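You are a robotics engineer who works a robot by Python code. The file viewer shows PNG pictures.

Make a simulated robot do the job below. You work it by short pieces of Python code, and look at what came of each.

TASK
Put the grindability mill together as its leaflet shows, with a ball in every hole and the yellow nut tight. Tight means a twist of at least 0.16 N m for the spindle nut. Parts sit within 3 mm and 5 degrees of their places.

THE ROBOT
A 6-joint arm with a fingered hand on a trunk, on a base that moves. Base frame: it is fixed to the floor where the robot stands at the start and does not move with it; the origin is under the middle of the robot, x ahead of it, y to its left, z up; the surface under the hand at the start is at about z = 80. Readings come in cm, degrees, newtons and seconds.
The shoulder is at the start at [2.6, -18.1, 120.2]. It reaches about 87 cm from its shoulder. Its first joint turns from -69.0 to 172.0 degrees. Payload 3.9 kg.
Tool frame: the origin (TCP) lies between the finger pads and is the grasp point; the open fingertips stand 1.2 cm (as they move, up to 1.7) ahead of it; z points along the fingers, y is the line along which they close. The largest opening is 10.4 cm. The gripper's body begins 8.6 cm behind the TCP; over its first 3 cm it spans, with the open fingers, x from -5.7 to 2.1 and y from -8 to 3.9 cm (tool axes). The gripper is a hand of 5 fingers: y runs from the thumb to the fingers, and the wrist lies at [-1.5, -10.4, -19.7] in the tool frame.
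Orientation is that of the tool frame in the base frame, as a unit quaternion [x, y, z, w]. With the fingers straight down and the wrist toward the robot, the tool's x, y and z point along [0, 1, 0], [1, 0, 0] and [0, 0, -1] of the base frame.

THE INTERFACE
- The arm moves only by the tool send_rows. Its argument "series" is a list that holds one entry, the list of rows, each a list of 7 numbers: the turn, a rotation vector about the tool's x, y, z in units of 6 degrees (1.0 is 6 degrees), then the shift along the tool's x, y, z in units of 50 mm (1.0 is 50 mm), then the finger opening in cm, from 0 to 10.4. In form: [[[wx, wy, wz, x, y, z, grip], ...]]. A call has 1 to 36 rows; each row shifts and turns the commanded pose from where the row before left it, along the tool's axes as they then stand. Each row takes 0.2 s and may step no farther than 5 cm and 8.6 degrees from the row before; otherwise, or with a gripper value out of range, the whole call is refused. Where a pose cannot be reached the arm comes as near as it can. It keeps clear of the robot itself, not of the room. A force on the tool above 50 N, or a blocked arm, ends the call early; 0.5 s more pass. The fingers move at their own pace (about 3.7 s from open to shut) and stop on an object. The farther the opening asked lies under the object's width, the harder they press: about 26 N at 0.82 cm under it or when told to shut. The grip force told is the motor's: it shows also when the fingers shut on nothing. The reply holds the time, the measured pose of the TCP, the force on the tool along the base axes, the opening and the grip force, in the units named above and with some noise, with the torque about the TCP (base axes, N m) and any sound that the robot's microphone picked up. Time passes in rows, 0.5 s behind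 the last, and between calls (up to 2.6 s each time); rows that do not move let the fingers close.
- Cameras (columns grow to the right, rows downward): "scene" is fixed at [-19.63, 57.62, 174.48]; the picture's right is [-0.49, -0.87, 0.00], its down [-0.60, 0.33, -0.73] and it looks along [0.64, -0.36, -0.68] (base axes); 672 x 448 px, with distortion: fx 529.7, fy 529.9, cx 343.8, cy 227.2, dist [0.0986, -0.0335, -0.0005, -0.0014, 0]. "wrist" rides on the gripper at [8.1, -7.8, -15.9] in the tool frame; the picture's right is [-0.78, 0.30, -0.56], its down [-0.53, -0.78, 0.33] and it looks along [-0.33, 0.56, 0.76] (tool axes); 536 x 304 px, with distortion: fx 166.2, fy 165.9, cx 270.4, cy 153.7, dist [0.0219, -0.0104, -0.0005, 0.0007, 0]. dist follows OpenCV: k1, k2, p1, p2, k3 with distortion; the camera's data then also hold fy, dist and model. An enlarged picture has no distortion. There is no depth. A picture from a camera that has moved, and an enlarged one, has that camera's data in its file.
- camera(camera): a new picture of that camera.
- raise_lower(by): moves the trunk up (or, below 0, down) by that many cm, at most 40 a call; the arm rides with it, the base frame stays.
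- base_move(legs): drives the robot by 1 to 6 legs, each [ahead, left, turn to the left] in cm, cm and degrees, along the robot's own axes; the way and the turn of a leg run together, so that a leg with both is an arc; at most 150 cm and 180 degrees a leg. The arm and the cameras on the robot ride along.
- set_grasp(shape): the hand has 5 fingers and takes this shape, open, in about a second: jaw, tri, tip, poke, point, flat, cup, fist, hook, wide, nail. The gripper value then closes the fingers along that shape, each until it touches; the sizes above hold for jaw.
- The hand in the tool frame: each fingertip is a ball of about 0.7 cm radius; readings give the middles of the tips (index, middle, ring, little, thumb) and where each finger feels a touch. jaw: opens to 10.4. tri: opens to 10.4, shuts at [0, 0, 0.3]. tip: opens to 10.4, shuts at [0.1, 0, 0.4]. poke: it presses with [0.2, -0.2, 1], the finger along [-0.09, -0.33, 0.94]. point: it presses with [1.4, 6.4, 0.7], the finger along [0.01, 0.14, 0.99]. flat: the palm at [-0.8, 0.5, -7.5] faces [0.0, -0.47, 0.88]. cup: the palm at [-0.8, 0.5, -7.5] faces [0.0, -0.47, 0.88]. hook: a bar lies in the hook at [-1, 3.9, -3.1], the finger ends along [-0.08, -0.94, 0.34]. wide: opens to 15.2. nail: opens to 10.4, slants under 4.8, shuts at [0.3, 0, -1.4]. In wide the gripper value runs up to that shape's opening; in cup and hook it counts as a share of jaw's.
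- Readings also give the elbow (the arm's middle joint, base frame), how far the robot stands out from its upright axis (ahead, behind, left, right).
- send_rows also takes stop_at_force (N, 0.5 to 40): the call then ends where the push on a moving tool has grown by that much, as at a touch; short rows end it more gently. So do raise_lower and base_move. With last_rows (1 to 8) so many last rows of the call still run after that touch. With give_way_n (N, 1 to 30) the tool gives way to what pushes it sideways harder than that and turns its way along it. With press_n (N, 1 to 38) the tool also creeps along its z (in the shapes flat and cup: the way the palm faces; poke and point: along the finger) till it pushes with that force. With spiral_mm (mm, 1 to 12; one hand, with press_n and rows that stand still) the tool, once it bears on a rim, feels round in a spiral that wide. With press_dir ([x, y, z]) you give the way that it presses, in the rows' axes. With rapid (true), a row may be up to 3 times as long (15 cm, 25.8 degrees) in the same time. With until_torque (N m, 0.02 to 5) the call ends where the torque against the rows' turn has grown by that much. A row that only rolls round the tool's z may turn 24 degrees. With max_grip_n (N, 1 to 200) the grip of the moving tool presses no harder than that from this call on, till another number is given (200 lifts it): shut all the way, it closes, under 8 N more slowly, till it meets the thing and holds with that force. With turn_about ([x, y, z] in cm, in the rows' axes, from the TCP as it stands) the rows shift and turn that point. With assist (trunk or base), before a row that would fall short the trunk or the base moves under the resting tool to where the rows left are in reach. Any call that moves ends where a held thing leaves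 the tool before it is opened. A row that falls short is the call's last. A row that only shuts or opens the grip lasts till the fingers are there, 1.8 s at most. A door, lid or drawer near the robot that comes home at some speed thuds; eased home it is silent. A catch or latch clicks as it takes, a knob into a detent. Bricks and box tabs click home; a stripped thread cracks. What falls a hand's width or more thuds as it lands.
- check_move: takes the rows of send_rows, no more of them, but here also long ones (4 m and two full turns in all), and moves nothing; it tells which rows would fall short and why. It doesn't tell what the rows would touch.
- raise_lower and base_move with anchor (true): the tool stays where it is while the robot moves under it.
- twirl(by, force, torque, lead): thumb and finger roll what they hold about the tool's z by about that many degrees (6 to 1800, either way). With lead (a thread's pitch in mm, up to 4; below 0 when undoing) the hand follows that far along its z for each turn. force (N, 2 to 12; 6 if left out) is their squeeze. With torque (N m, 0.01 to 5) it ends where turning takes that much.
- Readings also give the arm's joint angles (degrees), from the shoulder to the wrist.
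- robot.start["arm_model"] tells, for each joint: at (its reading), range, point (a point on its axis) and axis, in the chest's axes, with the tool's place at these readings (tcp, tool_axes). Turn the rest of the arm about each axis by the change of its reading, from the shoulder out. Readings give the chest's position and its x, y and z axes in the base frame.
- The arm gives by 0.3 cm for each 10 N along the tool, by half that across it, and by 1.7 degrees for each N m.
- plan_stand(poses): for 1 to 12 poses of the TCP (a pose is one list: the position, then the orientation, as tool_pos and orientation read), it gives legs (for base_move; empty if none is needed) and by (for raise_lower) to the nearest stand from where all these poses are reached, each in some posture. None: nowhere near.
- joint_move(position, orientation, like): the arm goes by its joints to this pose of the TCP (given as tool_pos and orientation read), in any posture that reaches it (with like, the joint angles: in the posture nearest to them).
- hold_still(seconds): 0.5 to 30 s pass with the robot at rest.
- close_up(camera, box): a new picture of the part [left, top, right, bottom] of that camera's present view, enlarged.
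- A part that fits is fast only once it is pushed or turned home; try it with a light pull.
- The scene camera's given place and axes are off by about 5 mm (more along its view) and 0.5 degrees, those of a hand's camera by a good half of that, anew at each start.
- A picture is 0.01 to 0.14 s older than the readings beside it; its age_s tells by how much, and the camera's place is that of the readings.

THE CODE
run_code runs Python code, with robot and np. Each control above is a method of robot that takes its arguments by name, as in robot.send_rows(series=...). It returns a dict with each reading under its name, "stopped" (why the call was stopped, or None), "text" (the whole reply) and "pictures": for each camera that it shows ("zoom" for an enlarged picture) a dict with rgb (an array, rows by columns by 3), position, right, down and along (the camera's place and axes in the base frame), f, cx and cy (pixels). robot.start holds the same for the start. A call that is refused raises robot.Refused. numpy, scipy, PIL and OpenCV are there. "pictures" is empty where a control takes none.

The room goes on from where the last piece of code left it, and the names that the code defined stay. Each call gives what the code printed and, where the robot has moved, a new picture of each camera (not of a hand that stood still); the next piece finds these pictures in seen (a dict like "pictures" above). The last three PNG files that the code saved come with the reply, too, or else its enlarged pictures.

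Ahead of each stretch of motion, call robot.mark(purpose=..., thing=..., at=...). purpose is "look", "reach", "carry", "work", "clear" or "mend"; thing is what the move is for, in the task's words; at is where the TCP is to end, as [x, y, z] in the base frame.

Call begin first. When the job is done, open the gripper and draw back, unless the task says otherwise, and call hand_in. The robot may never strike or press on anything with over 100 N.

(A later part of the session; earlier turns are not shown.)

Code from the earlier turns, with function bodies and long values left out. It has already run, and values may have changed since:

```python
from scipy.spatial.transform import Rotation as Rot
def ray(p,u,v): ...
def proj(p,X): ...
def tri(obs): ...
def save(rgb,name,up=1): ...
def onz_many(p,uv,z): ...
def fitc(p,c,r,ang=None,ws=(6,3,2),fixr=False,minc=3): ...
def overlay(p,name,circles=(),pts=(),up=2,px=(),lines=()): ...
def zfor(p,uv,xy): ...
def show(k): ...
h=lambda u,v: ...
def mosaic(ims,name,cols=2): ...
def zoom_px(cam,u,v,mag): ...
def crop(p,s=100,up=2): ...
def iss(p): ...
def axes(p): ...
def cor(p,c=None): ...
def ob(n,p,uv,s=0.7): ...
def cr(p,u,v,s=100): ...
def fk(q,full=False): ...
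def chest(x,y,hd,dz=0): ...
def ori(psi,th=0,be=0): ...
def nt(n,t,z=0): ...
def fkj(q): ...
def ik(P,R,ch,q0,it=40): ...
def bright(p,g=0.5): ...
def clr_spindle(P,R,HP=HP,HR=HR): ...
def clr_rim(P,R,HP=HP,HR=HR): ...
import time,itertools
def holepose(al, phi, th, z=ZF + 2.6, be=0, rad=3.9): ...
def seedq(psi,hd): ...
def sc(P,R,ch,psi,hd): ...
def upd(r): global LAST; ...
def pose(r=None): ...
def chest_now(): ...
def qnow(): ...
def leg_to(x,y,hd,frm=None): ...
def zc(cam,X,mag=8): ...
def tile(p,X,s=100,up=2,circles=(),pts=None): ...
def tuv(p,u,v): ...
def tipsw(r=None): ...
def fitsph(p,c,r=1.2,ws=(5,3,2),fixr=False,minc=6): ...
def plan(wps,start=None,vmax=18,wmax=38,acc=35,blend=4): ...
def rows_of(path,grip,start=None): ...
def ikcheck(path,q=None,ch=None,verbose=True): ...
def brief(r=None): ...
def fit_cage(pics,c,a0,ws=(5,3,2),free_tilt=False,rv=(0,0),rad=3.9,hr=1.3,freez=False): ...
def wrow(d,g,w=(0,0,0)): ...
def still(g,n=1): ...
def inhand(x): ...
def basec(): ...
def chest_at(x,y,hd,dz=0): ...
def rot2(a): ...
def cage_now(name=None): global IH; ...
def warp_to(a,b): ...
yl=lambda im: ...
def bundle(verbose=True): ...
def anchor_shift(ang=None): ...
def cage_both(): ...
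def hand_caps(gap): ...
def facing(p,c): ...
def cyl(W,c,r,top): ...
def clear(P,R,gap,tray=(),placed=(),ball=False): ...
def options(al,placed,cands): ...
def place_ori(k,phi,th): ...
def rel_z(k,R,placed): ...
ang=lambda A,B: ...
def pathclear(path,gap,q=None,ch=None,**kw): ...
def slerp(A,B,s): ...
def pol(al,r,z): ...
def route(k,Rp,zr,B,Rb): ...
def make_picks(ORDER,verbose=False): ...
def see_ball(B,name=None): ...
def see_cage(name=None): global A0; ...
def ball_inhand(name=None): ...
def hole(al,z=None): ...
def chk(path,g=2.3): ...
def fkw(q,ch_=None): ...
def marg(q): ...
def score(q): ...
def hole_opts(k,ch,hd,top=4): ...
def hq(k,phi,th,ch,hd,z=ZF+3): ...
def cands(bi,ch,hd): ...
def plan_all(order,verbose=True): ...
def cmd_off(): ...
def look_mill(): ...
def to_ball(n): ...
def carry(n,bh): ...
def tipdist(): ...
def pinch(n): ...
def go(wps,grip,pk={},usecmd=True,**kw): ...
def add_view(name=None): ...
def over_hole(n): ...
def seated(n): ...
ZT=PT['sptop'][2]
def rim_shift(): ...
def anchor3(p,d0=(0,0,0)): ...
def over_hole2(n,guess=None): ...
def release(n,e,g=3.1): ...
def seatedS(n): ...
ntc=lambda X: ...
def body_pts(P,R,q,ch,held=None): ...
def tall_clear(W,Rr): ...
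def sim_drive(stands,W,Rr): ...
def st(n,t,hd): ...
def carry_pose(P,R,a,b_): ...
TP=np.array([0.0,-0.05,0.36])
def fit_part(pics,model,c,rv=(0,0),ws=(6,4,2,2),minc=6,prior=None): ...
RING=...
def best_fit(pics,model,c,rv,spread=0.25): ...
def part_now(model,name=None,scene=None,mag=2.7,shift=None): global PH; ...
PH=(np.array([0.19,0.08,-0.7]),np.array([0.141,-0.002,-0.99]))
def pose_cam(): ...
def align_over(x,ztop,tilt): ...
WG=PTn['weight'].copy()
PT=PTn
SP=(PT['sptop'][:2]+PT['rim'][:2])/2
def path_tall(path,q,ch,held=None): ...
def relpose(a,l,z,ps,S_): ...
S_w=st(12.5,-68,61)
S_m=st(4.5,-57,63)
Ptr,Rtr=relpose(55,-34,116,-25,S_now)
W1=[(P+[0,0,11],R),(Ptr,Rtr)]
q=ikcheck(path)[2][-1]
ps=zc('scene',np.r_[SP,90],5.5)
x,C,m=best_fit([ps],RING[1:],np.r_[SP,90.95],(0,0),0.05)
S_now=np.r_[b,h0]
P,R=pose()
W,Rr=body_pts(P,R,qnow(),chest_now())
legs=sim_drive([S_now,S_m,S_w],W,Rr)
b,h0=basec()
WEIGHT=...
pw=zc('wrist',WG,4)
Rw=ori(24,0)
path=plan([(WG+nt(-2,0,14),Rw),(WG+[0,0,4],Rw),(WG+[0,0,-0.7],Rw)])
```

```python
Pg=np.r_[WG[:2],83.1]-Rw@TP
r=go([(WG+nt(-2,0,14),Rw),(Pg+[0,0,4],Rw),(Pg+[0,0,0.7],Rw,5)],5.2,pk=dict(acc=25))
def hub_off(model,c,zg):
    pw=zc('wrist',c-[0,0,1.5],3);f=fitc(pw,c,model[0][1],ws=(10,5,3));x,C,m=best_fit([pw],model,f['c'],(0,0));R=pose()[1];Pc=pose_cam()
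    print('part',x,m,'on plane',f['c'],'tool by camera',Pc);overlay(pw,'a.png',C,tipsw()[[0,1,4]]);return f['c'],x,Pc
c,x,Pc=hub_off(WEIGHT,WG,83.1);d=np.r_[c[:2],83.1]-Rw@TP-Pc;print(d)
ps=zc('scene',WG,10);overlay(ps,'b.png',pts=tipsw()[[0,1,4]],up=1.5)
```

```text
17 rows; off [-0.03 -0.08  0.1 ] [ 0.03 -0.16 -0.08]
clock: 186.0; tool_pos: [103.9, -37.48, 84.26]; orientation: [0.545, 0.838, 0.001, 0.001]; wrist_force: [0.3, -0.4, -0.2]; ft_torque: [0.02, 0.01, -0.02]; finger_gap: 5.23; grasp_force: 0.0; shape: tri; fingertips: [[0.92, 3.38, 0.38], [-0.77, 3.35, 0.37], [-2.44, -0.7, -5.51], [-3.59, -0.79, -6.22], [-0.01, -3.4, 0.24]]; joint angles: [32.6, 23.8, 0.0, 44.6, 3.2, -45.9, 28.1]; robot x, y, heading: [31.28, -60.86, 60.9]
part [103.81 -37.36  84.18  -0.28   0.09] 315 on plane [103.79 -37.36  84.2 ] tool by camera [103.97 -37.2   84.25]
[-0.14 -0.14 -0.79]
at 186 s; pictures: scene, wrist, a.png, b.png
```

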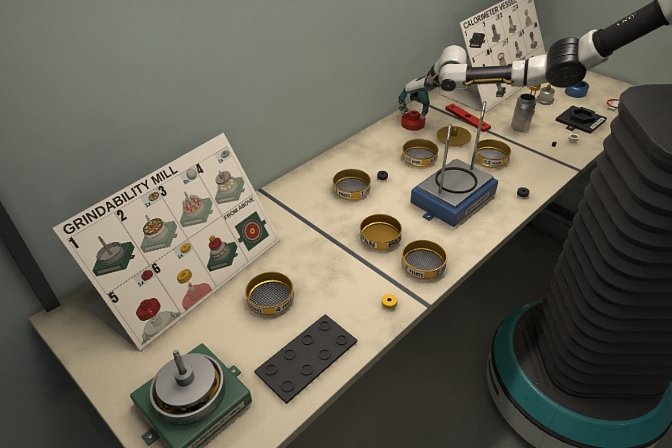

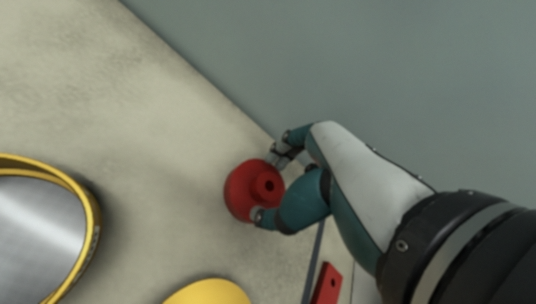

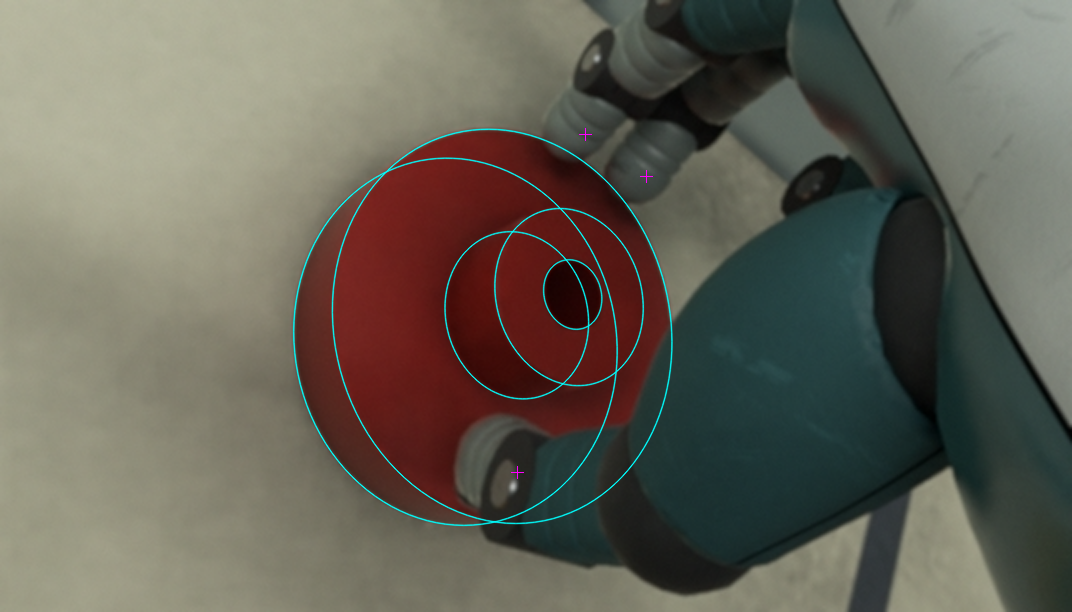

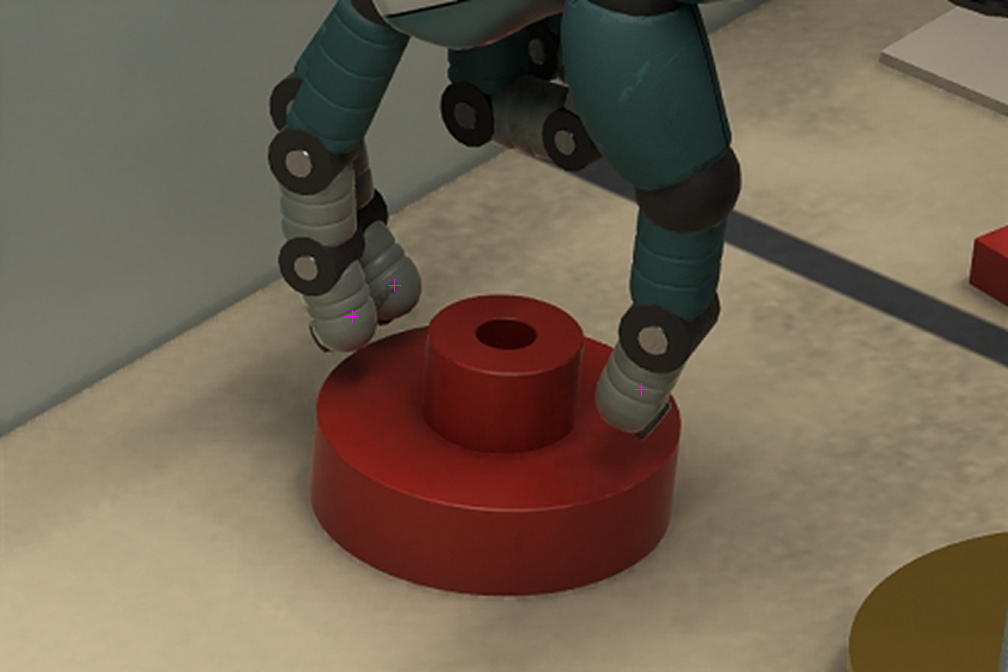

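```python
def part_now(model,name=None,scene=None,mag=2.7,shift=None):
    global PH
    P,R=pose_cam(),pose()[1];c=P+R@PH[0];n=R@PH[1];p=zc('wrist',c-[0,0,1.5],mag)
    c=fitc(p,c,model[0][1],ws=(10,5,3))['c'];sh=np.zeros(3) if shift is None else shift
    p['position']=p['position']-sh;c=c-sh
    x,C,m=best_fit([p],model,c,np.degrees([-n[1],n[0]]));print('hand camera',x,m,'in hand',R.T@(x[:3]+sh-P))
    if scene:
        ps=zc('scene',x[:3]-[0,0,1.5],scene);f=fitc(ps,x[:3],model[0][1],ws=(10,5,3));X,res=tri([(p,*proj(p,x[:3])[0]),(ps,*f['uv'])]);print('bore by both',X,res,f['n'])
        q=dict(ps);q['position']=ps['position']+(X-(lambda o,d:o+d*((X-o)@d))(*ray(ps,*f['uv'])))*2
        x,C,m=best_fit([p,q],model,X,x[3:],0.05);print('both',x,m);overlay(q,'b.png',C,up=1.5)
    PH=(R.T@(x[:3]+sh-P),R.T@C[0][2][:,2])
    if name: overlay(p,name,C)
    return x
dd=d*[0.7,0.7,0.95]
r=upd(robot.send_rows(series=[[wrow(dd/3,g_) for g_ in (5.0,4.7,4.4)]+still(4.4,1)+still(0,3)],max_grip_n=26));brief()
PH=(np.array([0,0,-0.72]),np.array([0,0,-1.]));part_now(WEIGHT)
robot.mark(purpose='carry',thing='red weight',at=[SP[0],SP[1],94.4])
P,R=pose();r=go([(P+[0,0,2.0],R,3)],0,pk=dict(acc=10),usecmd=False);x=part_now(WEIGHT,'a.png',scene=10)
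```

```text
clock: 188.7; tool_pos: [103.98, -37.51, 83.38]; orientation: [0.546, 0.838, 0.002, 0.0]; wrist_force: [0.2, 1.0, 0.2]; mean force: [0.53, 0.38, 0.23]; ft_torque: [0.0, -0.01, -0.06]; finger_gap: 2.14; grasp_force: 26.2; shape: tri; fingertips: [[0.93, 1.81, 0.53], [-0.89, 1.9, 0.4], [-2.52, -0.71, -6.34], [-3.62, -0.73, -6.81], [-0.02, -2.17, 0.29]]; touch: [[0.59, 1.44, 0.55], [-0.77, 1.53, 0.38], -, -, [-0.14, -1.69, 0.33]]; joint angles: [33.0, 23.5, 0.0, 42.6, 2.8, -44.1, 28.3]; robot x, y, heading: [31.28, -60.85, 60.9]
hand camera [103.85 -37.39  84.27  -0.27  -0.17] 312 in hand [-0.01 -0.15 -0.74]
5 rows; off [-0.13 -0.08  0.19] [-0.1   0.06  0.  ]
clock: 190.0; tool_pos: [103.85, -37.59, 85.57]; orientation: [0.546, 0.838, 0.001, 0.0]; wrist_force: [0.0, -0.4, -8.5]; ft_torque: [0.03, 0.0, 0.0]; finger_gap: 2.07; grasp_force: 26.2; shape: tri; fingertips: [[0.93, 1.81, 0.53], [-0.89, 1.9, 0.4], [-2.46, -0.42, -6.63], [-3.66, -0.55, -7.15], [-0.02, -2.17, 0.29]]; touch: [[0.71, 1.41, 0.5], [-0.81, 1.56, 0.4], -, -, [-0.11, -1.66, 0.3]]; joint angles: [30.7, 24.5, 0.0, 49.9, 4.0, -49.4, 28.6]; robot x, y, heading: [31.28, -60.86, 60.9]
hand camera [103.7  -37.54  86.1   -1.09  -0.11] 303 in hand [-0.04 -0.13 -0.65]
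bore by both [103.71 -37.5   86.14] [0.05 0.05] 90
both [103.67 -37.53  86.14  -1.18  -0.35] 598
at 190 s; pictures: scene, wrist, b.png, a.png
```

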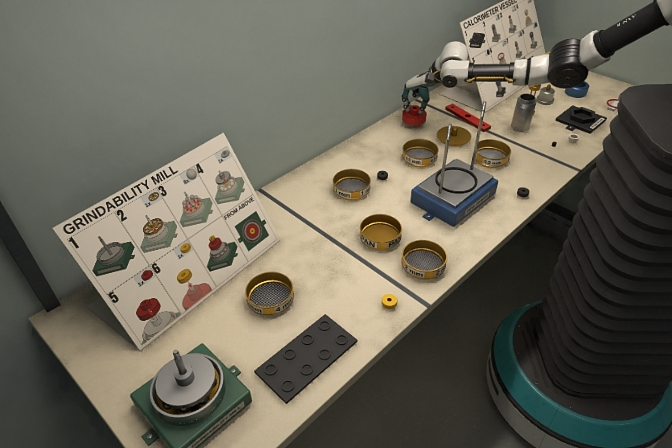

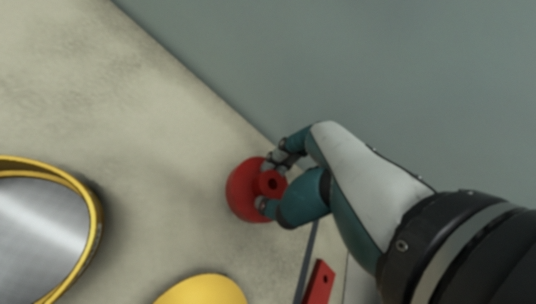

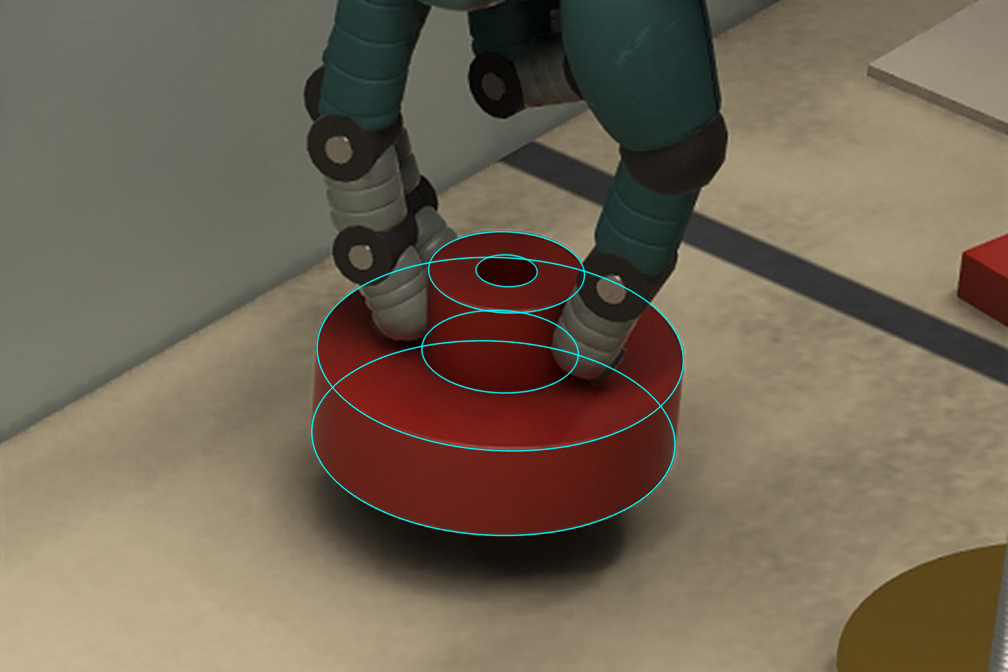

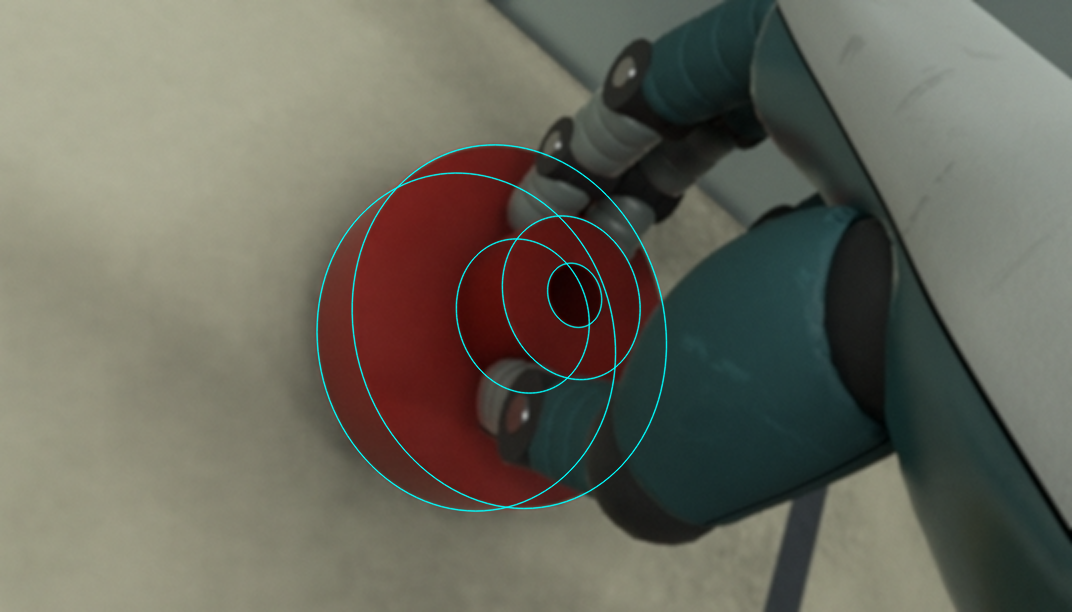

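```python
NUT=PT['nut'].copy()
def yaw_range(Pp,c2,hd2,psi0):
    q0,e,_=ik(Pp,ori(psi0),c2,[10,20,105,15,-75,10])
    if e>0.05 or score(q0)<6: return (0,0)
    o=[]
    for sg in (-1,1):
        q=q0;psi=psi0
        while abs(psi-psi0)<170:
            q2,e,_=ik(Pp,ori(psi+10*sg),c2,q)
            if e>0.05 or score(q2)<6: break
            q=q2;psi+=10*sg
        o.append(psi)
    return tuple(o)
for n0,t0,hd2 in itertools.product([-5,0,4],[14,20,26],[58,64,70]):
    S_=st(n0,t0,hd2);c2=chest_at(*S_)
    ok=[p_ for p_ in range(-20,131,15) if min(sc(NUT+[0,0,dz],ori(p_),c2,p_,hd2)[0] for dz in (-0.5,6))>8]
    print(n0,t0,hd2,yaw_range(np.r_[SP,97],c2,hd2,60),yaw_range(np.r_[SP,102],c2,hd2,60),'nut',ok)
```

```text
-5 14 58 (-10, 120) (-20, 130) nut [-20, -5, 10, 25, 115, 130]
-5 14 64 (-20, 130) (-30, 140) nut [-20]
-5 14 70 (-40, 140) (-40, 150) nut []
-5 20 58 (-40, 140) (-50, 150) nut [-20, 130]
-5 20 64 (-50, 150) (-50, 160) nut []
-5 20 70 (-60, 160) (-30, 150) nut []
-5 26 58 (-60, 150) (-40, 140) nut []
-5 26 64 (-50, 160) (-30, 140) nut []
-5 26 70 (-40, 150) (-20, 150) nut []
0 14 58 (60, 150) (60, 150) nut []
0 14 64 (30, 160) (20, 160) nut []
0 14 70 (-50, 170) (-30, 150) nut []
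0 20 58 (50, 170) (50, 140) nut []
0 20 64 (-40, 150) (-30, 140) nut []
0 20 70 (-30, 160) (-20, 150) nut []
0 26 58 (30, 140) (20, 130) nut []
0 26 64 (-40, 150) (-20, 140) nut []
0 26 70 (-30, 160) (-10, 150) nut []
4 14 58 (0, 0) (0, 0) nut []
4 14 64 (60, 180) (60, 140) nut []
4 14 70 (30, 160) (30, 150) nut []
4 20 58 (0, 0) (0, 0) nut []
4 20 64 (50, 150) (50, 140) nut []
4 20 70 (-30, 150) (-20, 150) nut []
4 26 58 (50, 140) (50, 130) nut []
4 26 64 (30, 150) (20, 140) nut []
4 26 70 (-20, 160) (0, 0) nut []
at 190 s; pictures: none, as the robot has not moved
```

```python
for n0,t0,hd2 in itertools.product([-9,-6,-3],[24,30,35],[44,50,55]):
    S_=st(n0,t0,hd2);c2=chest_at(*S_)
    ok=[p_ for p_ in range(-20,131,15) if min(sc(NUT+[0,0,dz],ori(p_),c2,p_,hd2)[0] for dz in (-0.5,5))>8]
    print(n0,t0,hd2,yaw_range(np.r_[SP,97],c2,hd2,60),yaw_range(np.r_[SP,102],c2,hd2,60),'nut',ok)
```

```text
-9 24 44 (30, 100) (30, 110) nut [-20, -5, 10, 25, 40, 55, 70, 85, 100, 115, 130]
-9 24 50 (-20, 110) (-30, 120) nut [-20, -5, 10, 25, 85, 100, 115, 130]
-9 24 55 (-30, 120) (-40, 130) nut [-20, -5, 100, 115, 130]
-9 30 44 (-40, 120) (-40, 120) nut [-20, -5, 10, 25, 70, 85, 100, 115, 130]
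-9 30 50 (-50, 130) (-50, 130) nut [-20, -5, 85, 100, 115, 130]
-9 30 55 (-60, 130) (-60, 140) nut [100, 115, 130]
-9 35 44 (-50, 120) (-60, 130) nut [-20, -5, 10, 70, 85, 100]
-9 35 50 (-60, 130) (-70, 140) nut [85, 100, 115]
-9 35 55 (-70, 140) (-50, 140) nut [100, 115]
-6 24 44 (60, 120) (60, 130) nut [-20, -5, 10, 25, 40, 70, 85, 100, 115, 130]
-6 24 50 (30, 130) (20, 140) nut [-20, -5, 10, 100, 115, 130]
-6 24 55 (-50, 140) (-50, 150) nut [-20, 115, 130]
-6 30 44 (40, 130) (40, 140) nut [-20, -5, 10, 85, 100, 115, 130]
-6 30 50 (-60, 140) (-60, 150) nut [-20, 100, 115, 130]
-6 30 55 (-70, 150) (-50, 140) nut [115, 130]
-6 35 44 (10, 140) (10, 150) nut [-20, 70, 85, 100, 115, 130]
-6 35 50 (-80, 150) (-50, 130) nut [100, 115, 130]
-6 35 55 (-50, 140) (-40, 130) nut [115, 130]
-3 24 44 (0, 0) (0, 0) nut [-20, -5, 10, 25, 40, 85, 100, 115, 130]
-3 24 50 (50, 150) (50, 150) nut [-20, -5, 115, 130]
-3 24 55 (30, 150) (20, 140) nut [-20, 130]
-3 30 44 (50, 150) (50, 130) nut [-20, -5, 85, 100, 115, 130]
-3 30 50 (30, 160) (30, 130) nut [115, 130]
-3 30 55 (-50, 140) (-40, 130) nut [130]
-3 35 44 (40, 140) (30, 120) nut [-20, 85, 100, 115, 130]
-3 35 50 (-50, 140) (-40, 130) nut [115, 130]
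-3 35 55 (-50, 140) (-30, 130) nut [130]
at 190 s; pictures: none, as the robot has not moved
```

```python
b,h0=basec();S_now=np.r_[b,h0];P,R=pose();S_f=st(-8.5,28,47.5);S_m=st(4,-57,59)
Ptr,Rtr=relpose(56,-29,116,-26,S_now)
Wl=[(P+nt(-1.5,0,11),R),(Ptr,Rtr)];pk=dict(vmax=14,acc=16);path=plan(Wl,**pk);q=ikcheck(path)[2][-1];c=path_tall(path,qnow(),chest_now(),(4,3.6));print(c)
W,Rr=body_pts(Ptr,Rtr,q,chest_now(),held=(4,3.6));legs=sim_drive([S_now,S_m,S_f],W,Rr);print(ntc(carry_pose(Ptr,Rtr,S_now,S_f)[0]))
assert c.min()>6
r=go(Wl,0,pk=pk,usecmd=False);x=part_now(WEIGHT,'a.png')
```

```text
19 rows; ik err 0.00 margins [ 93.  21.  46. 151.   8. 142.] max step [2. 3. 6. 3. 5. 2.] end [  44.    3.   98.  -13. -107.   17.] low link 101
[17.8  9.3 14.2 90.  85.5 99. ]
legs [[0.5, 13.9, -1.9], [41.0, 75.7, -11.5]] clear [ 5.7  9.2 27.3 16.4 21.2 21.4] base n -8.5..13.0
[ 54.4  32.  116. ]
19 rows; off [ 0.02  0.16 -0.22] [-0.3   0.16  0.37]
clock: 194.3; tool_pos: [84.33, -25.96, 115.78]; orientation: [0.46, 0.888, -0.003, 0.0]; wrist_force: [-0.3, 0.6, -7.7]; ft_torque: [0.04, -0.02, 0.02]; finger_gap: 2.04; grasp_force: 25.8; shape: tri; fingertips: [[0.93, 1.81, 0.53], [-0.89, 1.9, 0.4], [-2.46, -0.42, -6.63], [-3.66, -0.55, -7.15], [-0.1, -2.19, 0.31]]; touch: [[0.67, 1.43, 0.47], [-0.93, 1.4, 0.36], -, -, [-0.17, -1.67, 0.33]]; joint angles: [44.2, 3.3, 0.0, 98.0, -12.8, -107.6, 16.4]; robot x, y, heading: [31.28, -60.86, 60.9]
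hand camera [ 84.42 -25.96 116.58  -1.4   -0.21] 312 in hand [-0.11 -0.11 -0.67]
at 194 s; pictures: scene, wrist, a.png
```

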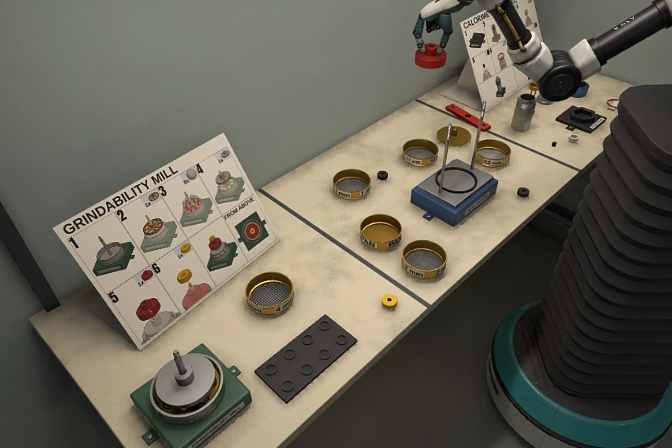

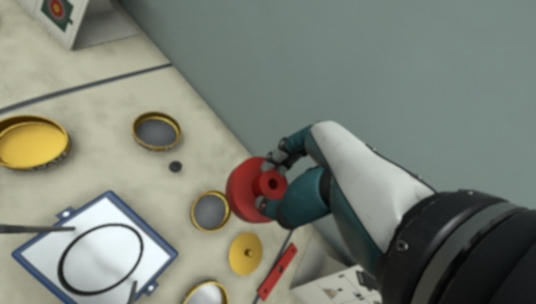

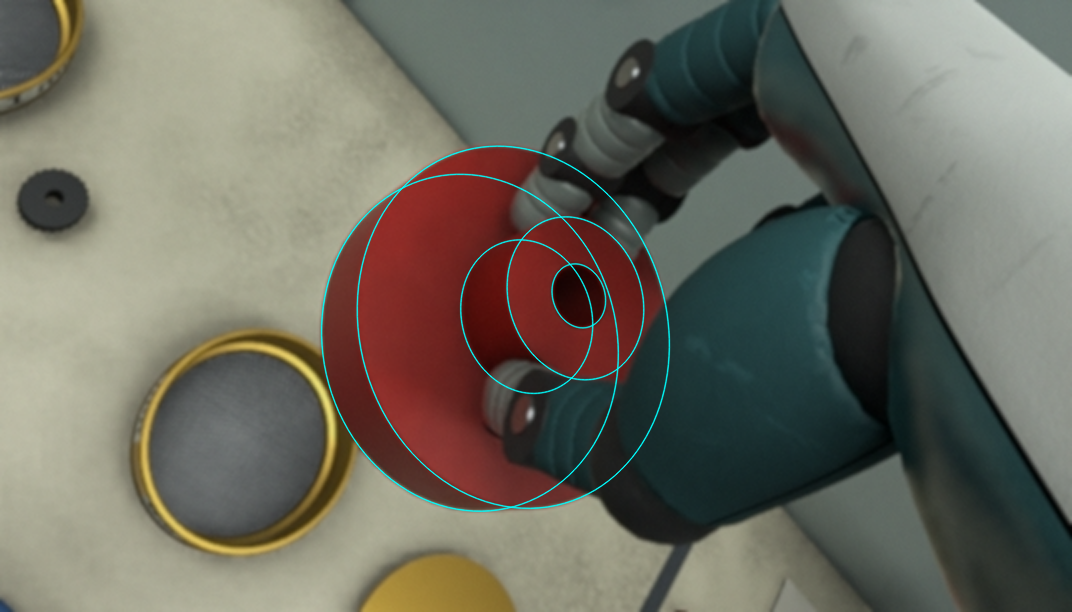

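```python
r=upd(robot.base_move(legs=legs));brief();b,h0=basec();print(ntc(np.r_[b,0]),h0);assert r['stopped'] is None
d,f,pw=rim_shift();print(d,f['r'],f['n']);x=part_now(WEIGHT,shift=d)
P,R=pose();Rfix=Rot.from_euler('z',18,degrees=True).as_matrix()@Rot.from_rotvec(-np.radians([x[3],x[4],0])).as_matrix()
Pn=np.r_[SP,ZT+4.2+1.0]+Rfix@(P-x[:3]);Rn=Rfix@R
Wd=[(Pn+[0,0,3],Rn),(Pn,Rn,4)];ikcheck(plan(Wd+[(Pn-[0,0,7.3],Rn)]))
r=go(Wd,0,pk=dict(vmax=12,acc=14),usecmd=False)
d,f,pw=rim_shift();print(d,f['r'],f['n']);overlay(pw,'c.png',[(f['c'],f['r'])],up=1)
x=part_now(WEIGHT,'a.png',scene=6,shift=d);print('to spindle',SP-x[:2])
```

```text
clock: 200.6; tool_pos: [43.64, 45.51, 115.83]; orientation: [0.568, 0.823, -0.002, 0.001]; wrist_force: [0.3, -0.2, -9.6]; ft_torque: [0.01, -0.01, 0.03]; finger_gap: 2.04; grasp_force: 26.0; shape: tri; fingertips: [[0.83, 1.83, 0.46], [-0.82, 1.84, 0.37], [-2.46, -0.42, -6.63], [-3.66, -0.55, -7.15], [-0.1, -2.19, 0.31]]; touch: [[0.75, 1.38, 0.41], [-0.69, 1.56, 0.35], -, -, [-0.16, -1.83, 0.26]]; joint angles: [44.1, 3.4, 0.0, 98.2, -12.7, -107.6, 16.4]; robot x, y, heading: [-16.28, 24.63, 46.6]
[-8.4 28.4  0. ] 46.55187925606574
[-0.31 -0.11  0.  ] 6.2466243903052 68
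hand camera [ 43.91  45.69 116.58  -1.28  -0.28] 315 in hand [-0.06 -0.15 -0.63]
15 rows; ik err 0.01 margins [ 99.   9.  47. 152.   9. 156.] max step [2. 2. 4. 1. 5. 2.] end [ 33.  -5.  72. -10. -68.  10.] low link 108
15 rows; off [ 0.13  0.11 -0.01] [-0.17  0.06 -0.11]
clock: 204.0; tool_pos: [41.04, 56.68, 101.5]; orientation: [0.433, 0.901, 0.003, -0.008]; wrist_force: [-0.2, 0.2, -9.0]; ft_torque: [-0.01, -0.01, -0.01]; finger_gap: 2.03; grasp_force: 26.1; shape: tri; fingertips: [[0.94, 1.81, 0.51], [-0.98, 1.88, 0.38], [-2.46, -0.42, -6.63], [-3.66, -0.55, -7.15], [0.0, -2.16, 0.24]]; touch: [[0.79, 1.42, 0.45], [-0.82, 1.5, 0.4], -, -, [-0.07, -1.74, 0.3]]; joint angles: [36.8, -5.8, 0.0, 80.6, -10.0, -80.7, 8.4]; robot x, y, heading: [-16.28, 24.63, 46.6]
[0.  0.1 0. ] 6.482904908502158 62
hand camera [ 40.9   56.62 102.22  -0.82   0.69] 286 in hand [-0.   -0.14 -0.61]
bore by both [ 41.11  56.59 101.93] [0. 0.] 85
both [ 40.9   56.61 102.18  -0.56   0.44] 512
to spindle [0.22 0.2 ]
at 204 s; pictures: scene, wrist, c.png, b.png, a.png
```

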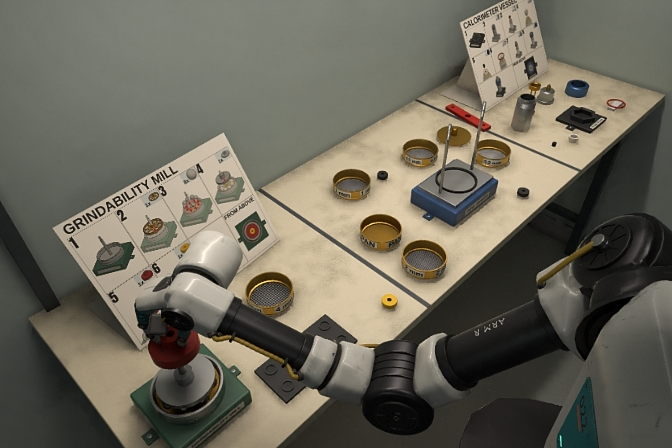

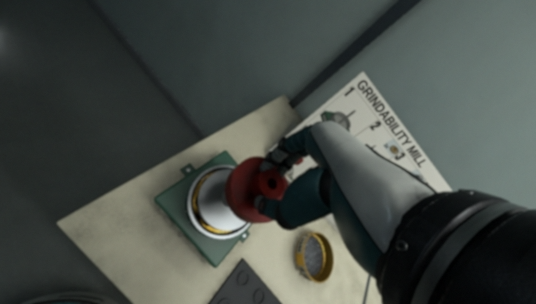

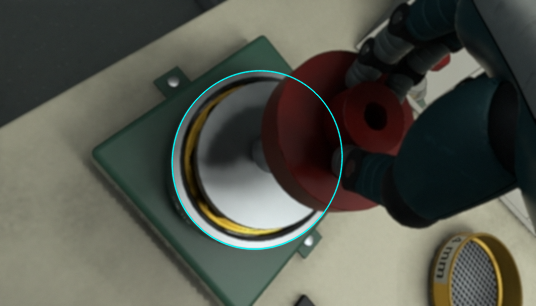

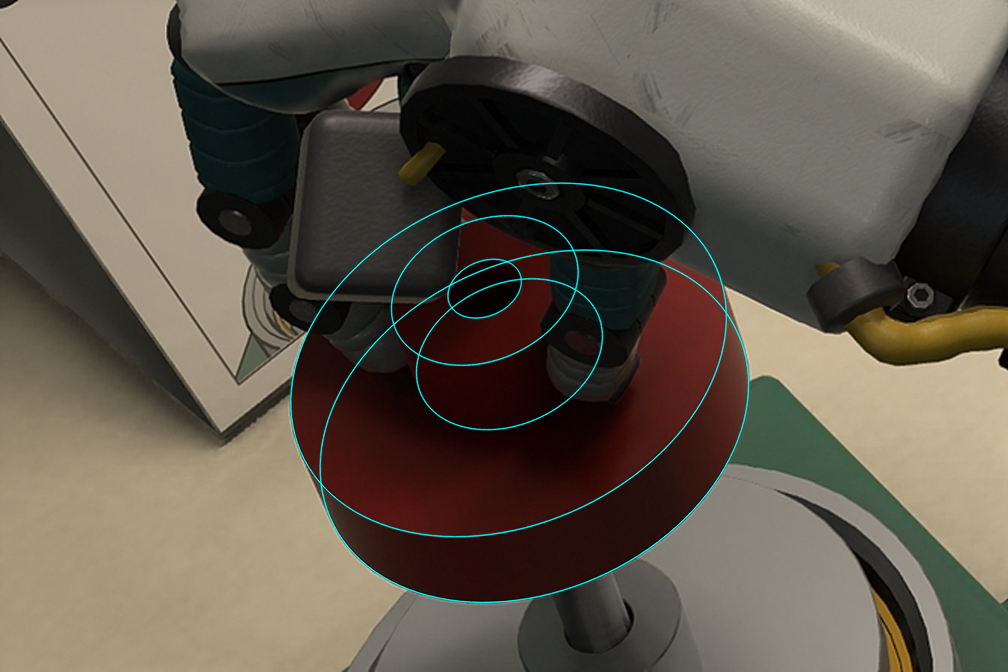

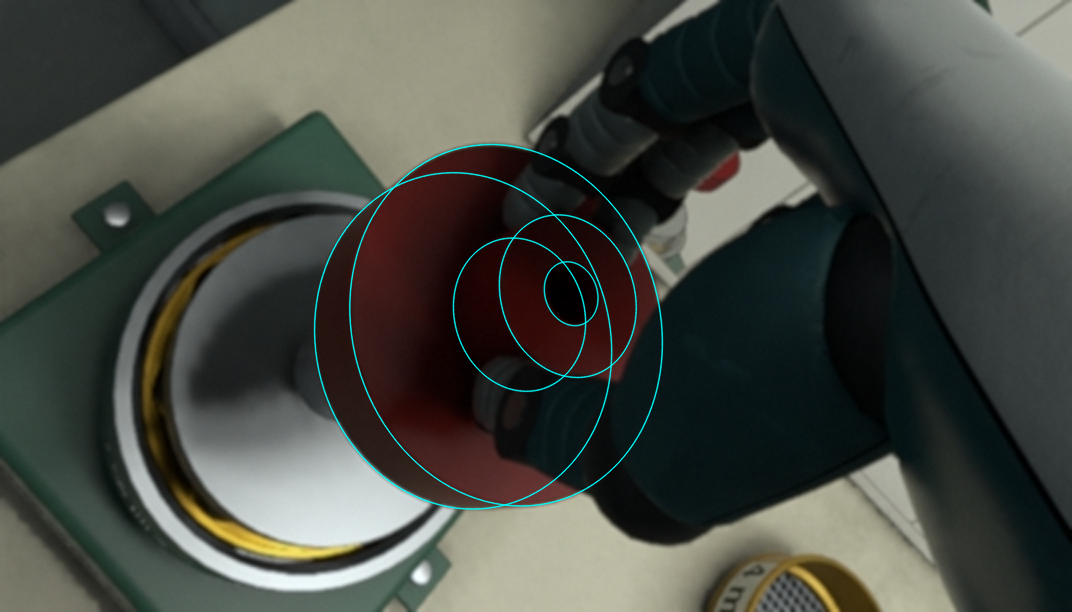

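```python
P,R=pose();Rfix=Rot.from_rotvec(-np.radians([-0.6,0.5,0])).as_matrix();Pn=np.r_[SP,x[2]-0.45]+Rfix@(P-x[:3]);Rn=Rfix@R
r=go([(Pn,Rn,1.2)],0,pk=dict(acc=12),usecmd=False)
d,f,pw=rim_shift();print(d,f['r'],f['n']);x=part_now(WEIGHT,'a.png',scene=6,shift=d)
bot=x[:2]+4.15*np.radians([-x[4],x[3]]);e=SP-bot;print('bottom of bore to spindle',e,'top',SP-x[:2])
if np.linalg.norm(e)<0.2:
    P,R=pose();dd=np.r_[0.6*e,0];D=x[2]-(90.9+4.17)
    r=go([(P+dd-[0,0,0.25],R,1.2),(P+dd-[0,0,3.0],R,1.2),(P+dd-[0,0,D-0.6],R,2.5)],0.0,pk=dict(acc=12,blend=0.2),usecmd=False,stop_at_force=6)
    if r['stopped'] is None:
        r=upd(robot.send_rows(series=[[wrow([0,0,-0.13],0)]*8+still(0,2)],stop_at_force=7));brief()
    d,f,pw=rim_shift();x=part_now(WEIGHT,'a.png',scene=5.5,shift=d)
```

```text
3 rows; off [-0.03 -0.04  0.19] [-0.03 -0.16  0.04]
clock: 204.9; tool_pos: [41.23, 56.85, 101.24]; orientation: [0.433, 0.902, 0.01, -0.005]; wrist_force: [-1.1, -0.2, -8.8]; ft_torque: [0.0, 0.0, 0.03]; finger_gap: 2.03; grasp_force: 25.9; shape: tri; fingertips: [[0.94, 1.81, 0.51], [-0.98, 1.88, 0.38], [-2.46, -0.42, -6.63], [-3.66, -0.55, -7.15], [0.0, -2.16, 0.24]]; touch: [[0.81, 1.42, 0.46], [-0.76, 1.5, 0.38], -, -, [-0.03, -1.66, 0.32]]; joint angles: [36.5, -5.9, 0.0, 80.1, -10.2, -78.9, 8.6]; robot x, y, heading: [-16.28, 24.63, 46.6]
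[-0.05  0.08  0.  ] 6.446425525178254 65
hand camera [ 41.14  56.85 101.72  -0.1   -0.04] 285 in hand [ 0.02 -0.12 -0.62]
bore by both [ 40.86  56.87 102.11] [0. 0.] 73
both [ 41.12  56.86 101.78   0.05  -0.07] 482
bottom of bore to spindle [ 0.   -0.06] top [ 0.01 -0.06]
20 rows; off [-0.02  0.11 -0.22] [ 0. -0.  0.]
clock: 209.4; tool_pos: [41.21, 56.92, 94.91]; orientation: [0.433, 0.902, 0.01, -0.005]; wrist_force: [-1.0, 0.0, -7.8]; ft_torque: [0.02, -0.03, 0.0]; finger_gap: 2.06; grasp_force: 25.8; shape: tri; fingertips: [[0.81, 1.83, 0.51], [-0.98, 1.88, 0.38], [-2.46, -0.42, -6.63], [-3.66, -0.55, -7.15], [-0.03, -2.18, 0.31]]; touch: [[0.65, 1.4, 0.36], [-0.95, 1.45, 0.38], -, -, [-0.26, -1.84, 0.42]]; joint angles: [33.1, -5.4, 0.0, 73.6, -10.1, -69.1, 9.9]; robot x, y, heading: [-16.28, 24.63, 46.6]
clock: 211.6; tool_pos: [41.3, 56.94, 94.48]; orientation: [0.432, 0.902, 0.009, -0.006]; wrist_force: [0.4, 1.0, -3.4]; ft_torque: [0.0, 0.01, 0.01]; finger_gap: 2.06; grasp_force: 25.9; shape: tri; fingertips: [[0.81, 1.83, 0.51], [-0.98, 1.88, 0.38], [-2.46, -0.42, -6.63], [-3.66, -0.55, -7.15], [-0.03, -2.18, 0.31]]; touch: [[0.68, 1.37, 0.33], [-0.87, 1.44, 0.42], -, -, [-0.18, -1.76, 0.26]]; joint angles: [33.1, -5.3, 0.0, 72.7, -10.1, -68.3, 10.1]; robot x, y, heading: [-16.28, 24.63, 46.6]; stopped in row 9: the force on the tool changed by as much as was asked; the commanded pose now lies on the row's line, as far along as the tool got
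hand camera [41.2  56.79 95.12 -0.36  0.15] 240 in hand [-0.11 -0.09 -0.71]
bore by both [40.96 56.83 95.36] [0.06 0.06] 41
both [41.15 56.8  95.22 -0.68 -1.03] 294
at 212 s; pictures: scene, wrist, b.png, a.png
```

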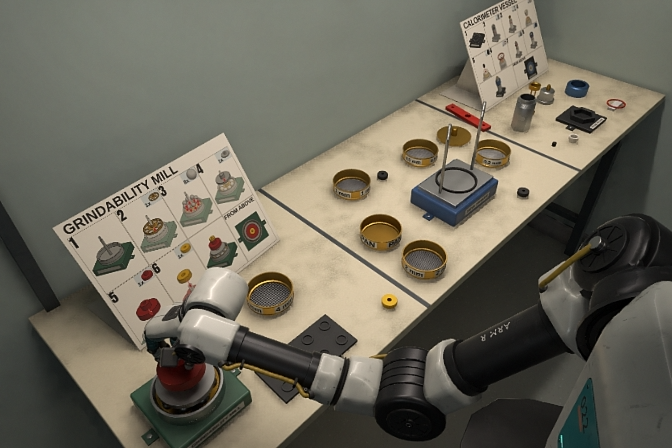

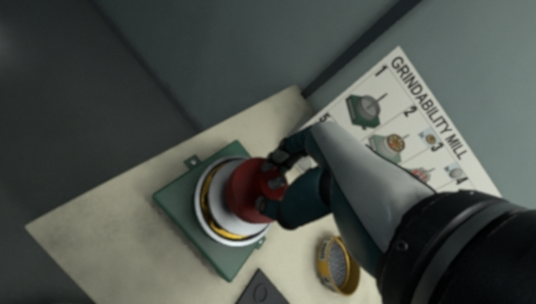

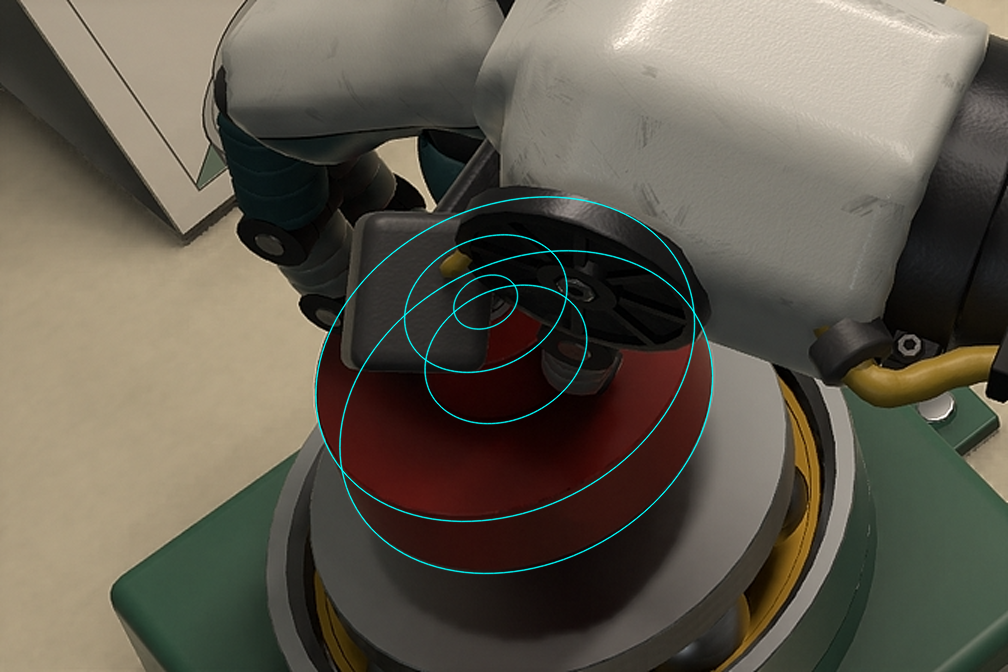

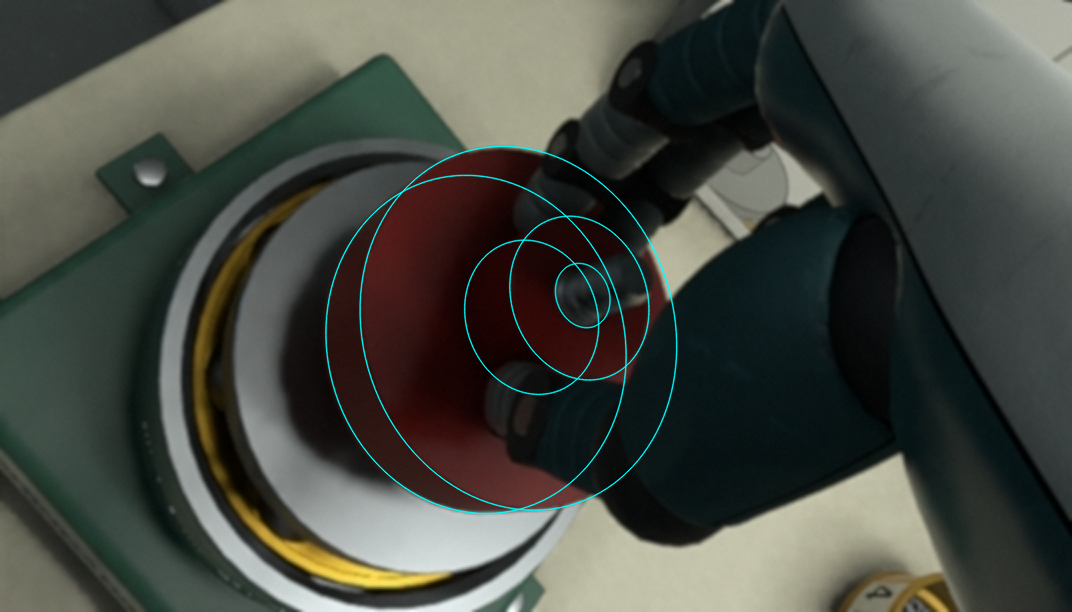

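```python
brief();print(tipdist())
p=zc('scene',np.array([SP[0],SP[1],93]),5);save(p['rgb'],'a.png',1)
p2=zc('scene',np.array(NUT),10);save(p2['rgb'],'b.png',1)
w=robot.camera(camera='wrist')['pictures']['wrist'];save(w['rgb'],'c.png',2)
print(RING,WEIGHT)
```

```text
clock: 211.6; tool_pos: [41.3, 56.94, 94.48]; orientation: [0.432, 0.902, 0.009, -0.006]; wrist_force: [0.4, 1.0, -3.4]; ft_torque: [0.0, 0.01, 0.01]; finger_gap: 2.06; grasp_force: 25.9; shape: tri; fingertips: [[0.81, 1.83, 0.51], [-0.98, 1.88, 0.38], [-2.46, -0.42, -6.63], [-3.66, -0.55, -7.15], [-0.03, -2.18, 0.31]]; touch: [[0.68, 1.37, 0.33], [-0.87, 1.44, 0.42], -, -, [-0.18, -1.76, 0.26]]; joint angles: [33.1, -5.3, 0.0, 72.7, -10.1, -68.3, 10.1]; robot x, y, heading: [-16.28, 24.63, 46.6]; stopped in row 9: the force on the tool changed by as much as was asked; the commanded pose now lies on the row's line, as far along as the tool got
4.101914187303288
[(0, 0.66, None), (-0.03, 1.57, None), (-2.3, 1.6, array([-70., -65., -60., -55., -50., -45., -40., -35., -30., -25., -20., -15., -10.,  -5.,   0.,   5.,  10.,  15.,  20.,  25.,  30.,  35.,  40.,  45.,  50.,
        55.,  60.,  65.,  70.])), (-2.33, 5.19, array([  0.,   3.,   6.,   9.,  12.,  15.,  18.,  21.,  24.,  27.,  30.,  33.,  36.,  39.,  42.,  45.,  48.,  51.,  54.,  57.,  60.,  63.,  66.,  69.,  72.,
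        75.,  78.,  81.,  84.,  87.,  90.,  93.,  96.,  99., 102., 105., 108., 111., 114., 117., 120., 123., 126., 129., 132., 135., 138., 141., 144., 147.,
       150., 153., 156., 159., 162., 165., 168., 171., 174., 177., 180., 183., 186., 189., 192., 195., 198., 201., 204., 207., 210., 213., 216., 219., 222.,
       225., 228., 231., 234., 237., 240., 243., 246., 249., 252., 255., 258., 261., 264., 267., 270., 273., 276., 279., 282., 285., 288., 291., 294., 297.,
       300., 303., 306., 309., 312., 315., 318., 321., 324., 327., 330., 333., 336., 339., 342., 345., 348., 351., 354., 357.])), (-3.47, 5.19, array([-65., -62., -59., -56., -53., -50., -47., -44., -41., -38., -35., -32., -29., -26., -23., -20., -17., -14., -11.,  -8.,  -5.,  -2.,   1.,   4.,   7.,
        10.,  13.,  16.,  19.,  22.,  25.,  28.,  31.,  34.,  37.,  40.,  43.,  46.,  49.,  52.,  55.,  58.,  61.,  64.]))] [(0, 0.66, None), (-0.03, 1.68, None), (-2.0, 1.7, array([-70., -65., -60., -55., -50., -45., -40., -35., -30., -25., -20., -15., -10.,  -5.,   0.,   5.,  10.,  15.,  20.,  25.,  30.,  35.,  40.,  45.,  50.,
        55.,  60.,  65.,  70.])), (-2.03, 3.98, array([  0.,   3.,   6.,   9.,  12.,  15.,  18.,  21.,  24.,  27.,  30.,  33.,  36.,  39.,  42.,  45.,  48.,  51.,  54.,  57.,  60.,  63.,  66.,  69.,  72.,
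        75.,  78.,  81.,  84.,  87.,  90.,  93.,  96.,  99., 102., 105., 108., 111., 114., 117., 120., 123., 126., 129., 132., 135., 138., 141., 144., 147.,
       150., 153., 156., 159., 162., 165., 168., 171., 174., 177., 180., 183., 186., 189., 192., 195., 198., 201., 204., 207., 210., 213., 216., 219., 222.,
       225., 228., 231., 234., 237., 240., 243., 246., 249., 252., 255., 258., 261., 264., 267., 270., 273., 276., 279., 282., 285., 288., 291., 294., 297.,
       300., 303., 306., 309., 312., 315., 318., 321., 324., 327., 330., 333., 336., 339., 342., 345., 348., 351., 354., 357.])), (-4.15, 3.98, array([-70., -67., -64., -61., -58., -55., -52., -49., -46., -43., -40., -37., -34., -31., -28., -25., -22., -19., -16., -13., -10.,  -7.,  -4.,  -1.,   2.,
         5.,   8.,  11.,  14.,  17.,  20.,  23.,  26.,  29.,  32.,  35.,  38.,  41.,  44.,  47.,  50.,  53.,  56.,  59.,  62.,  65.,  68.]))]
at 212 s; pictures: a.png, b.png, c.png
```

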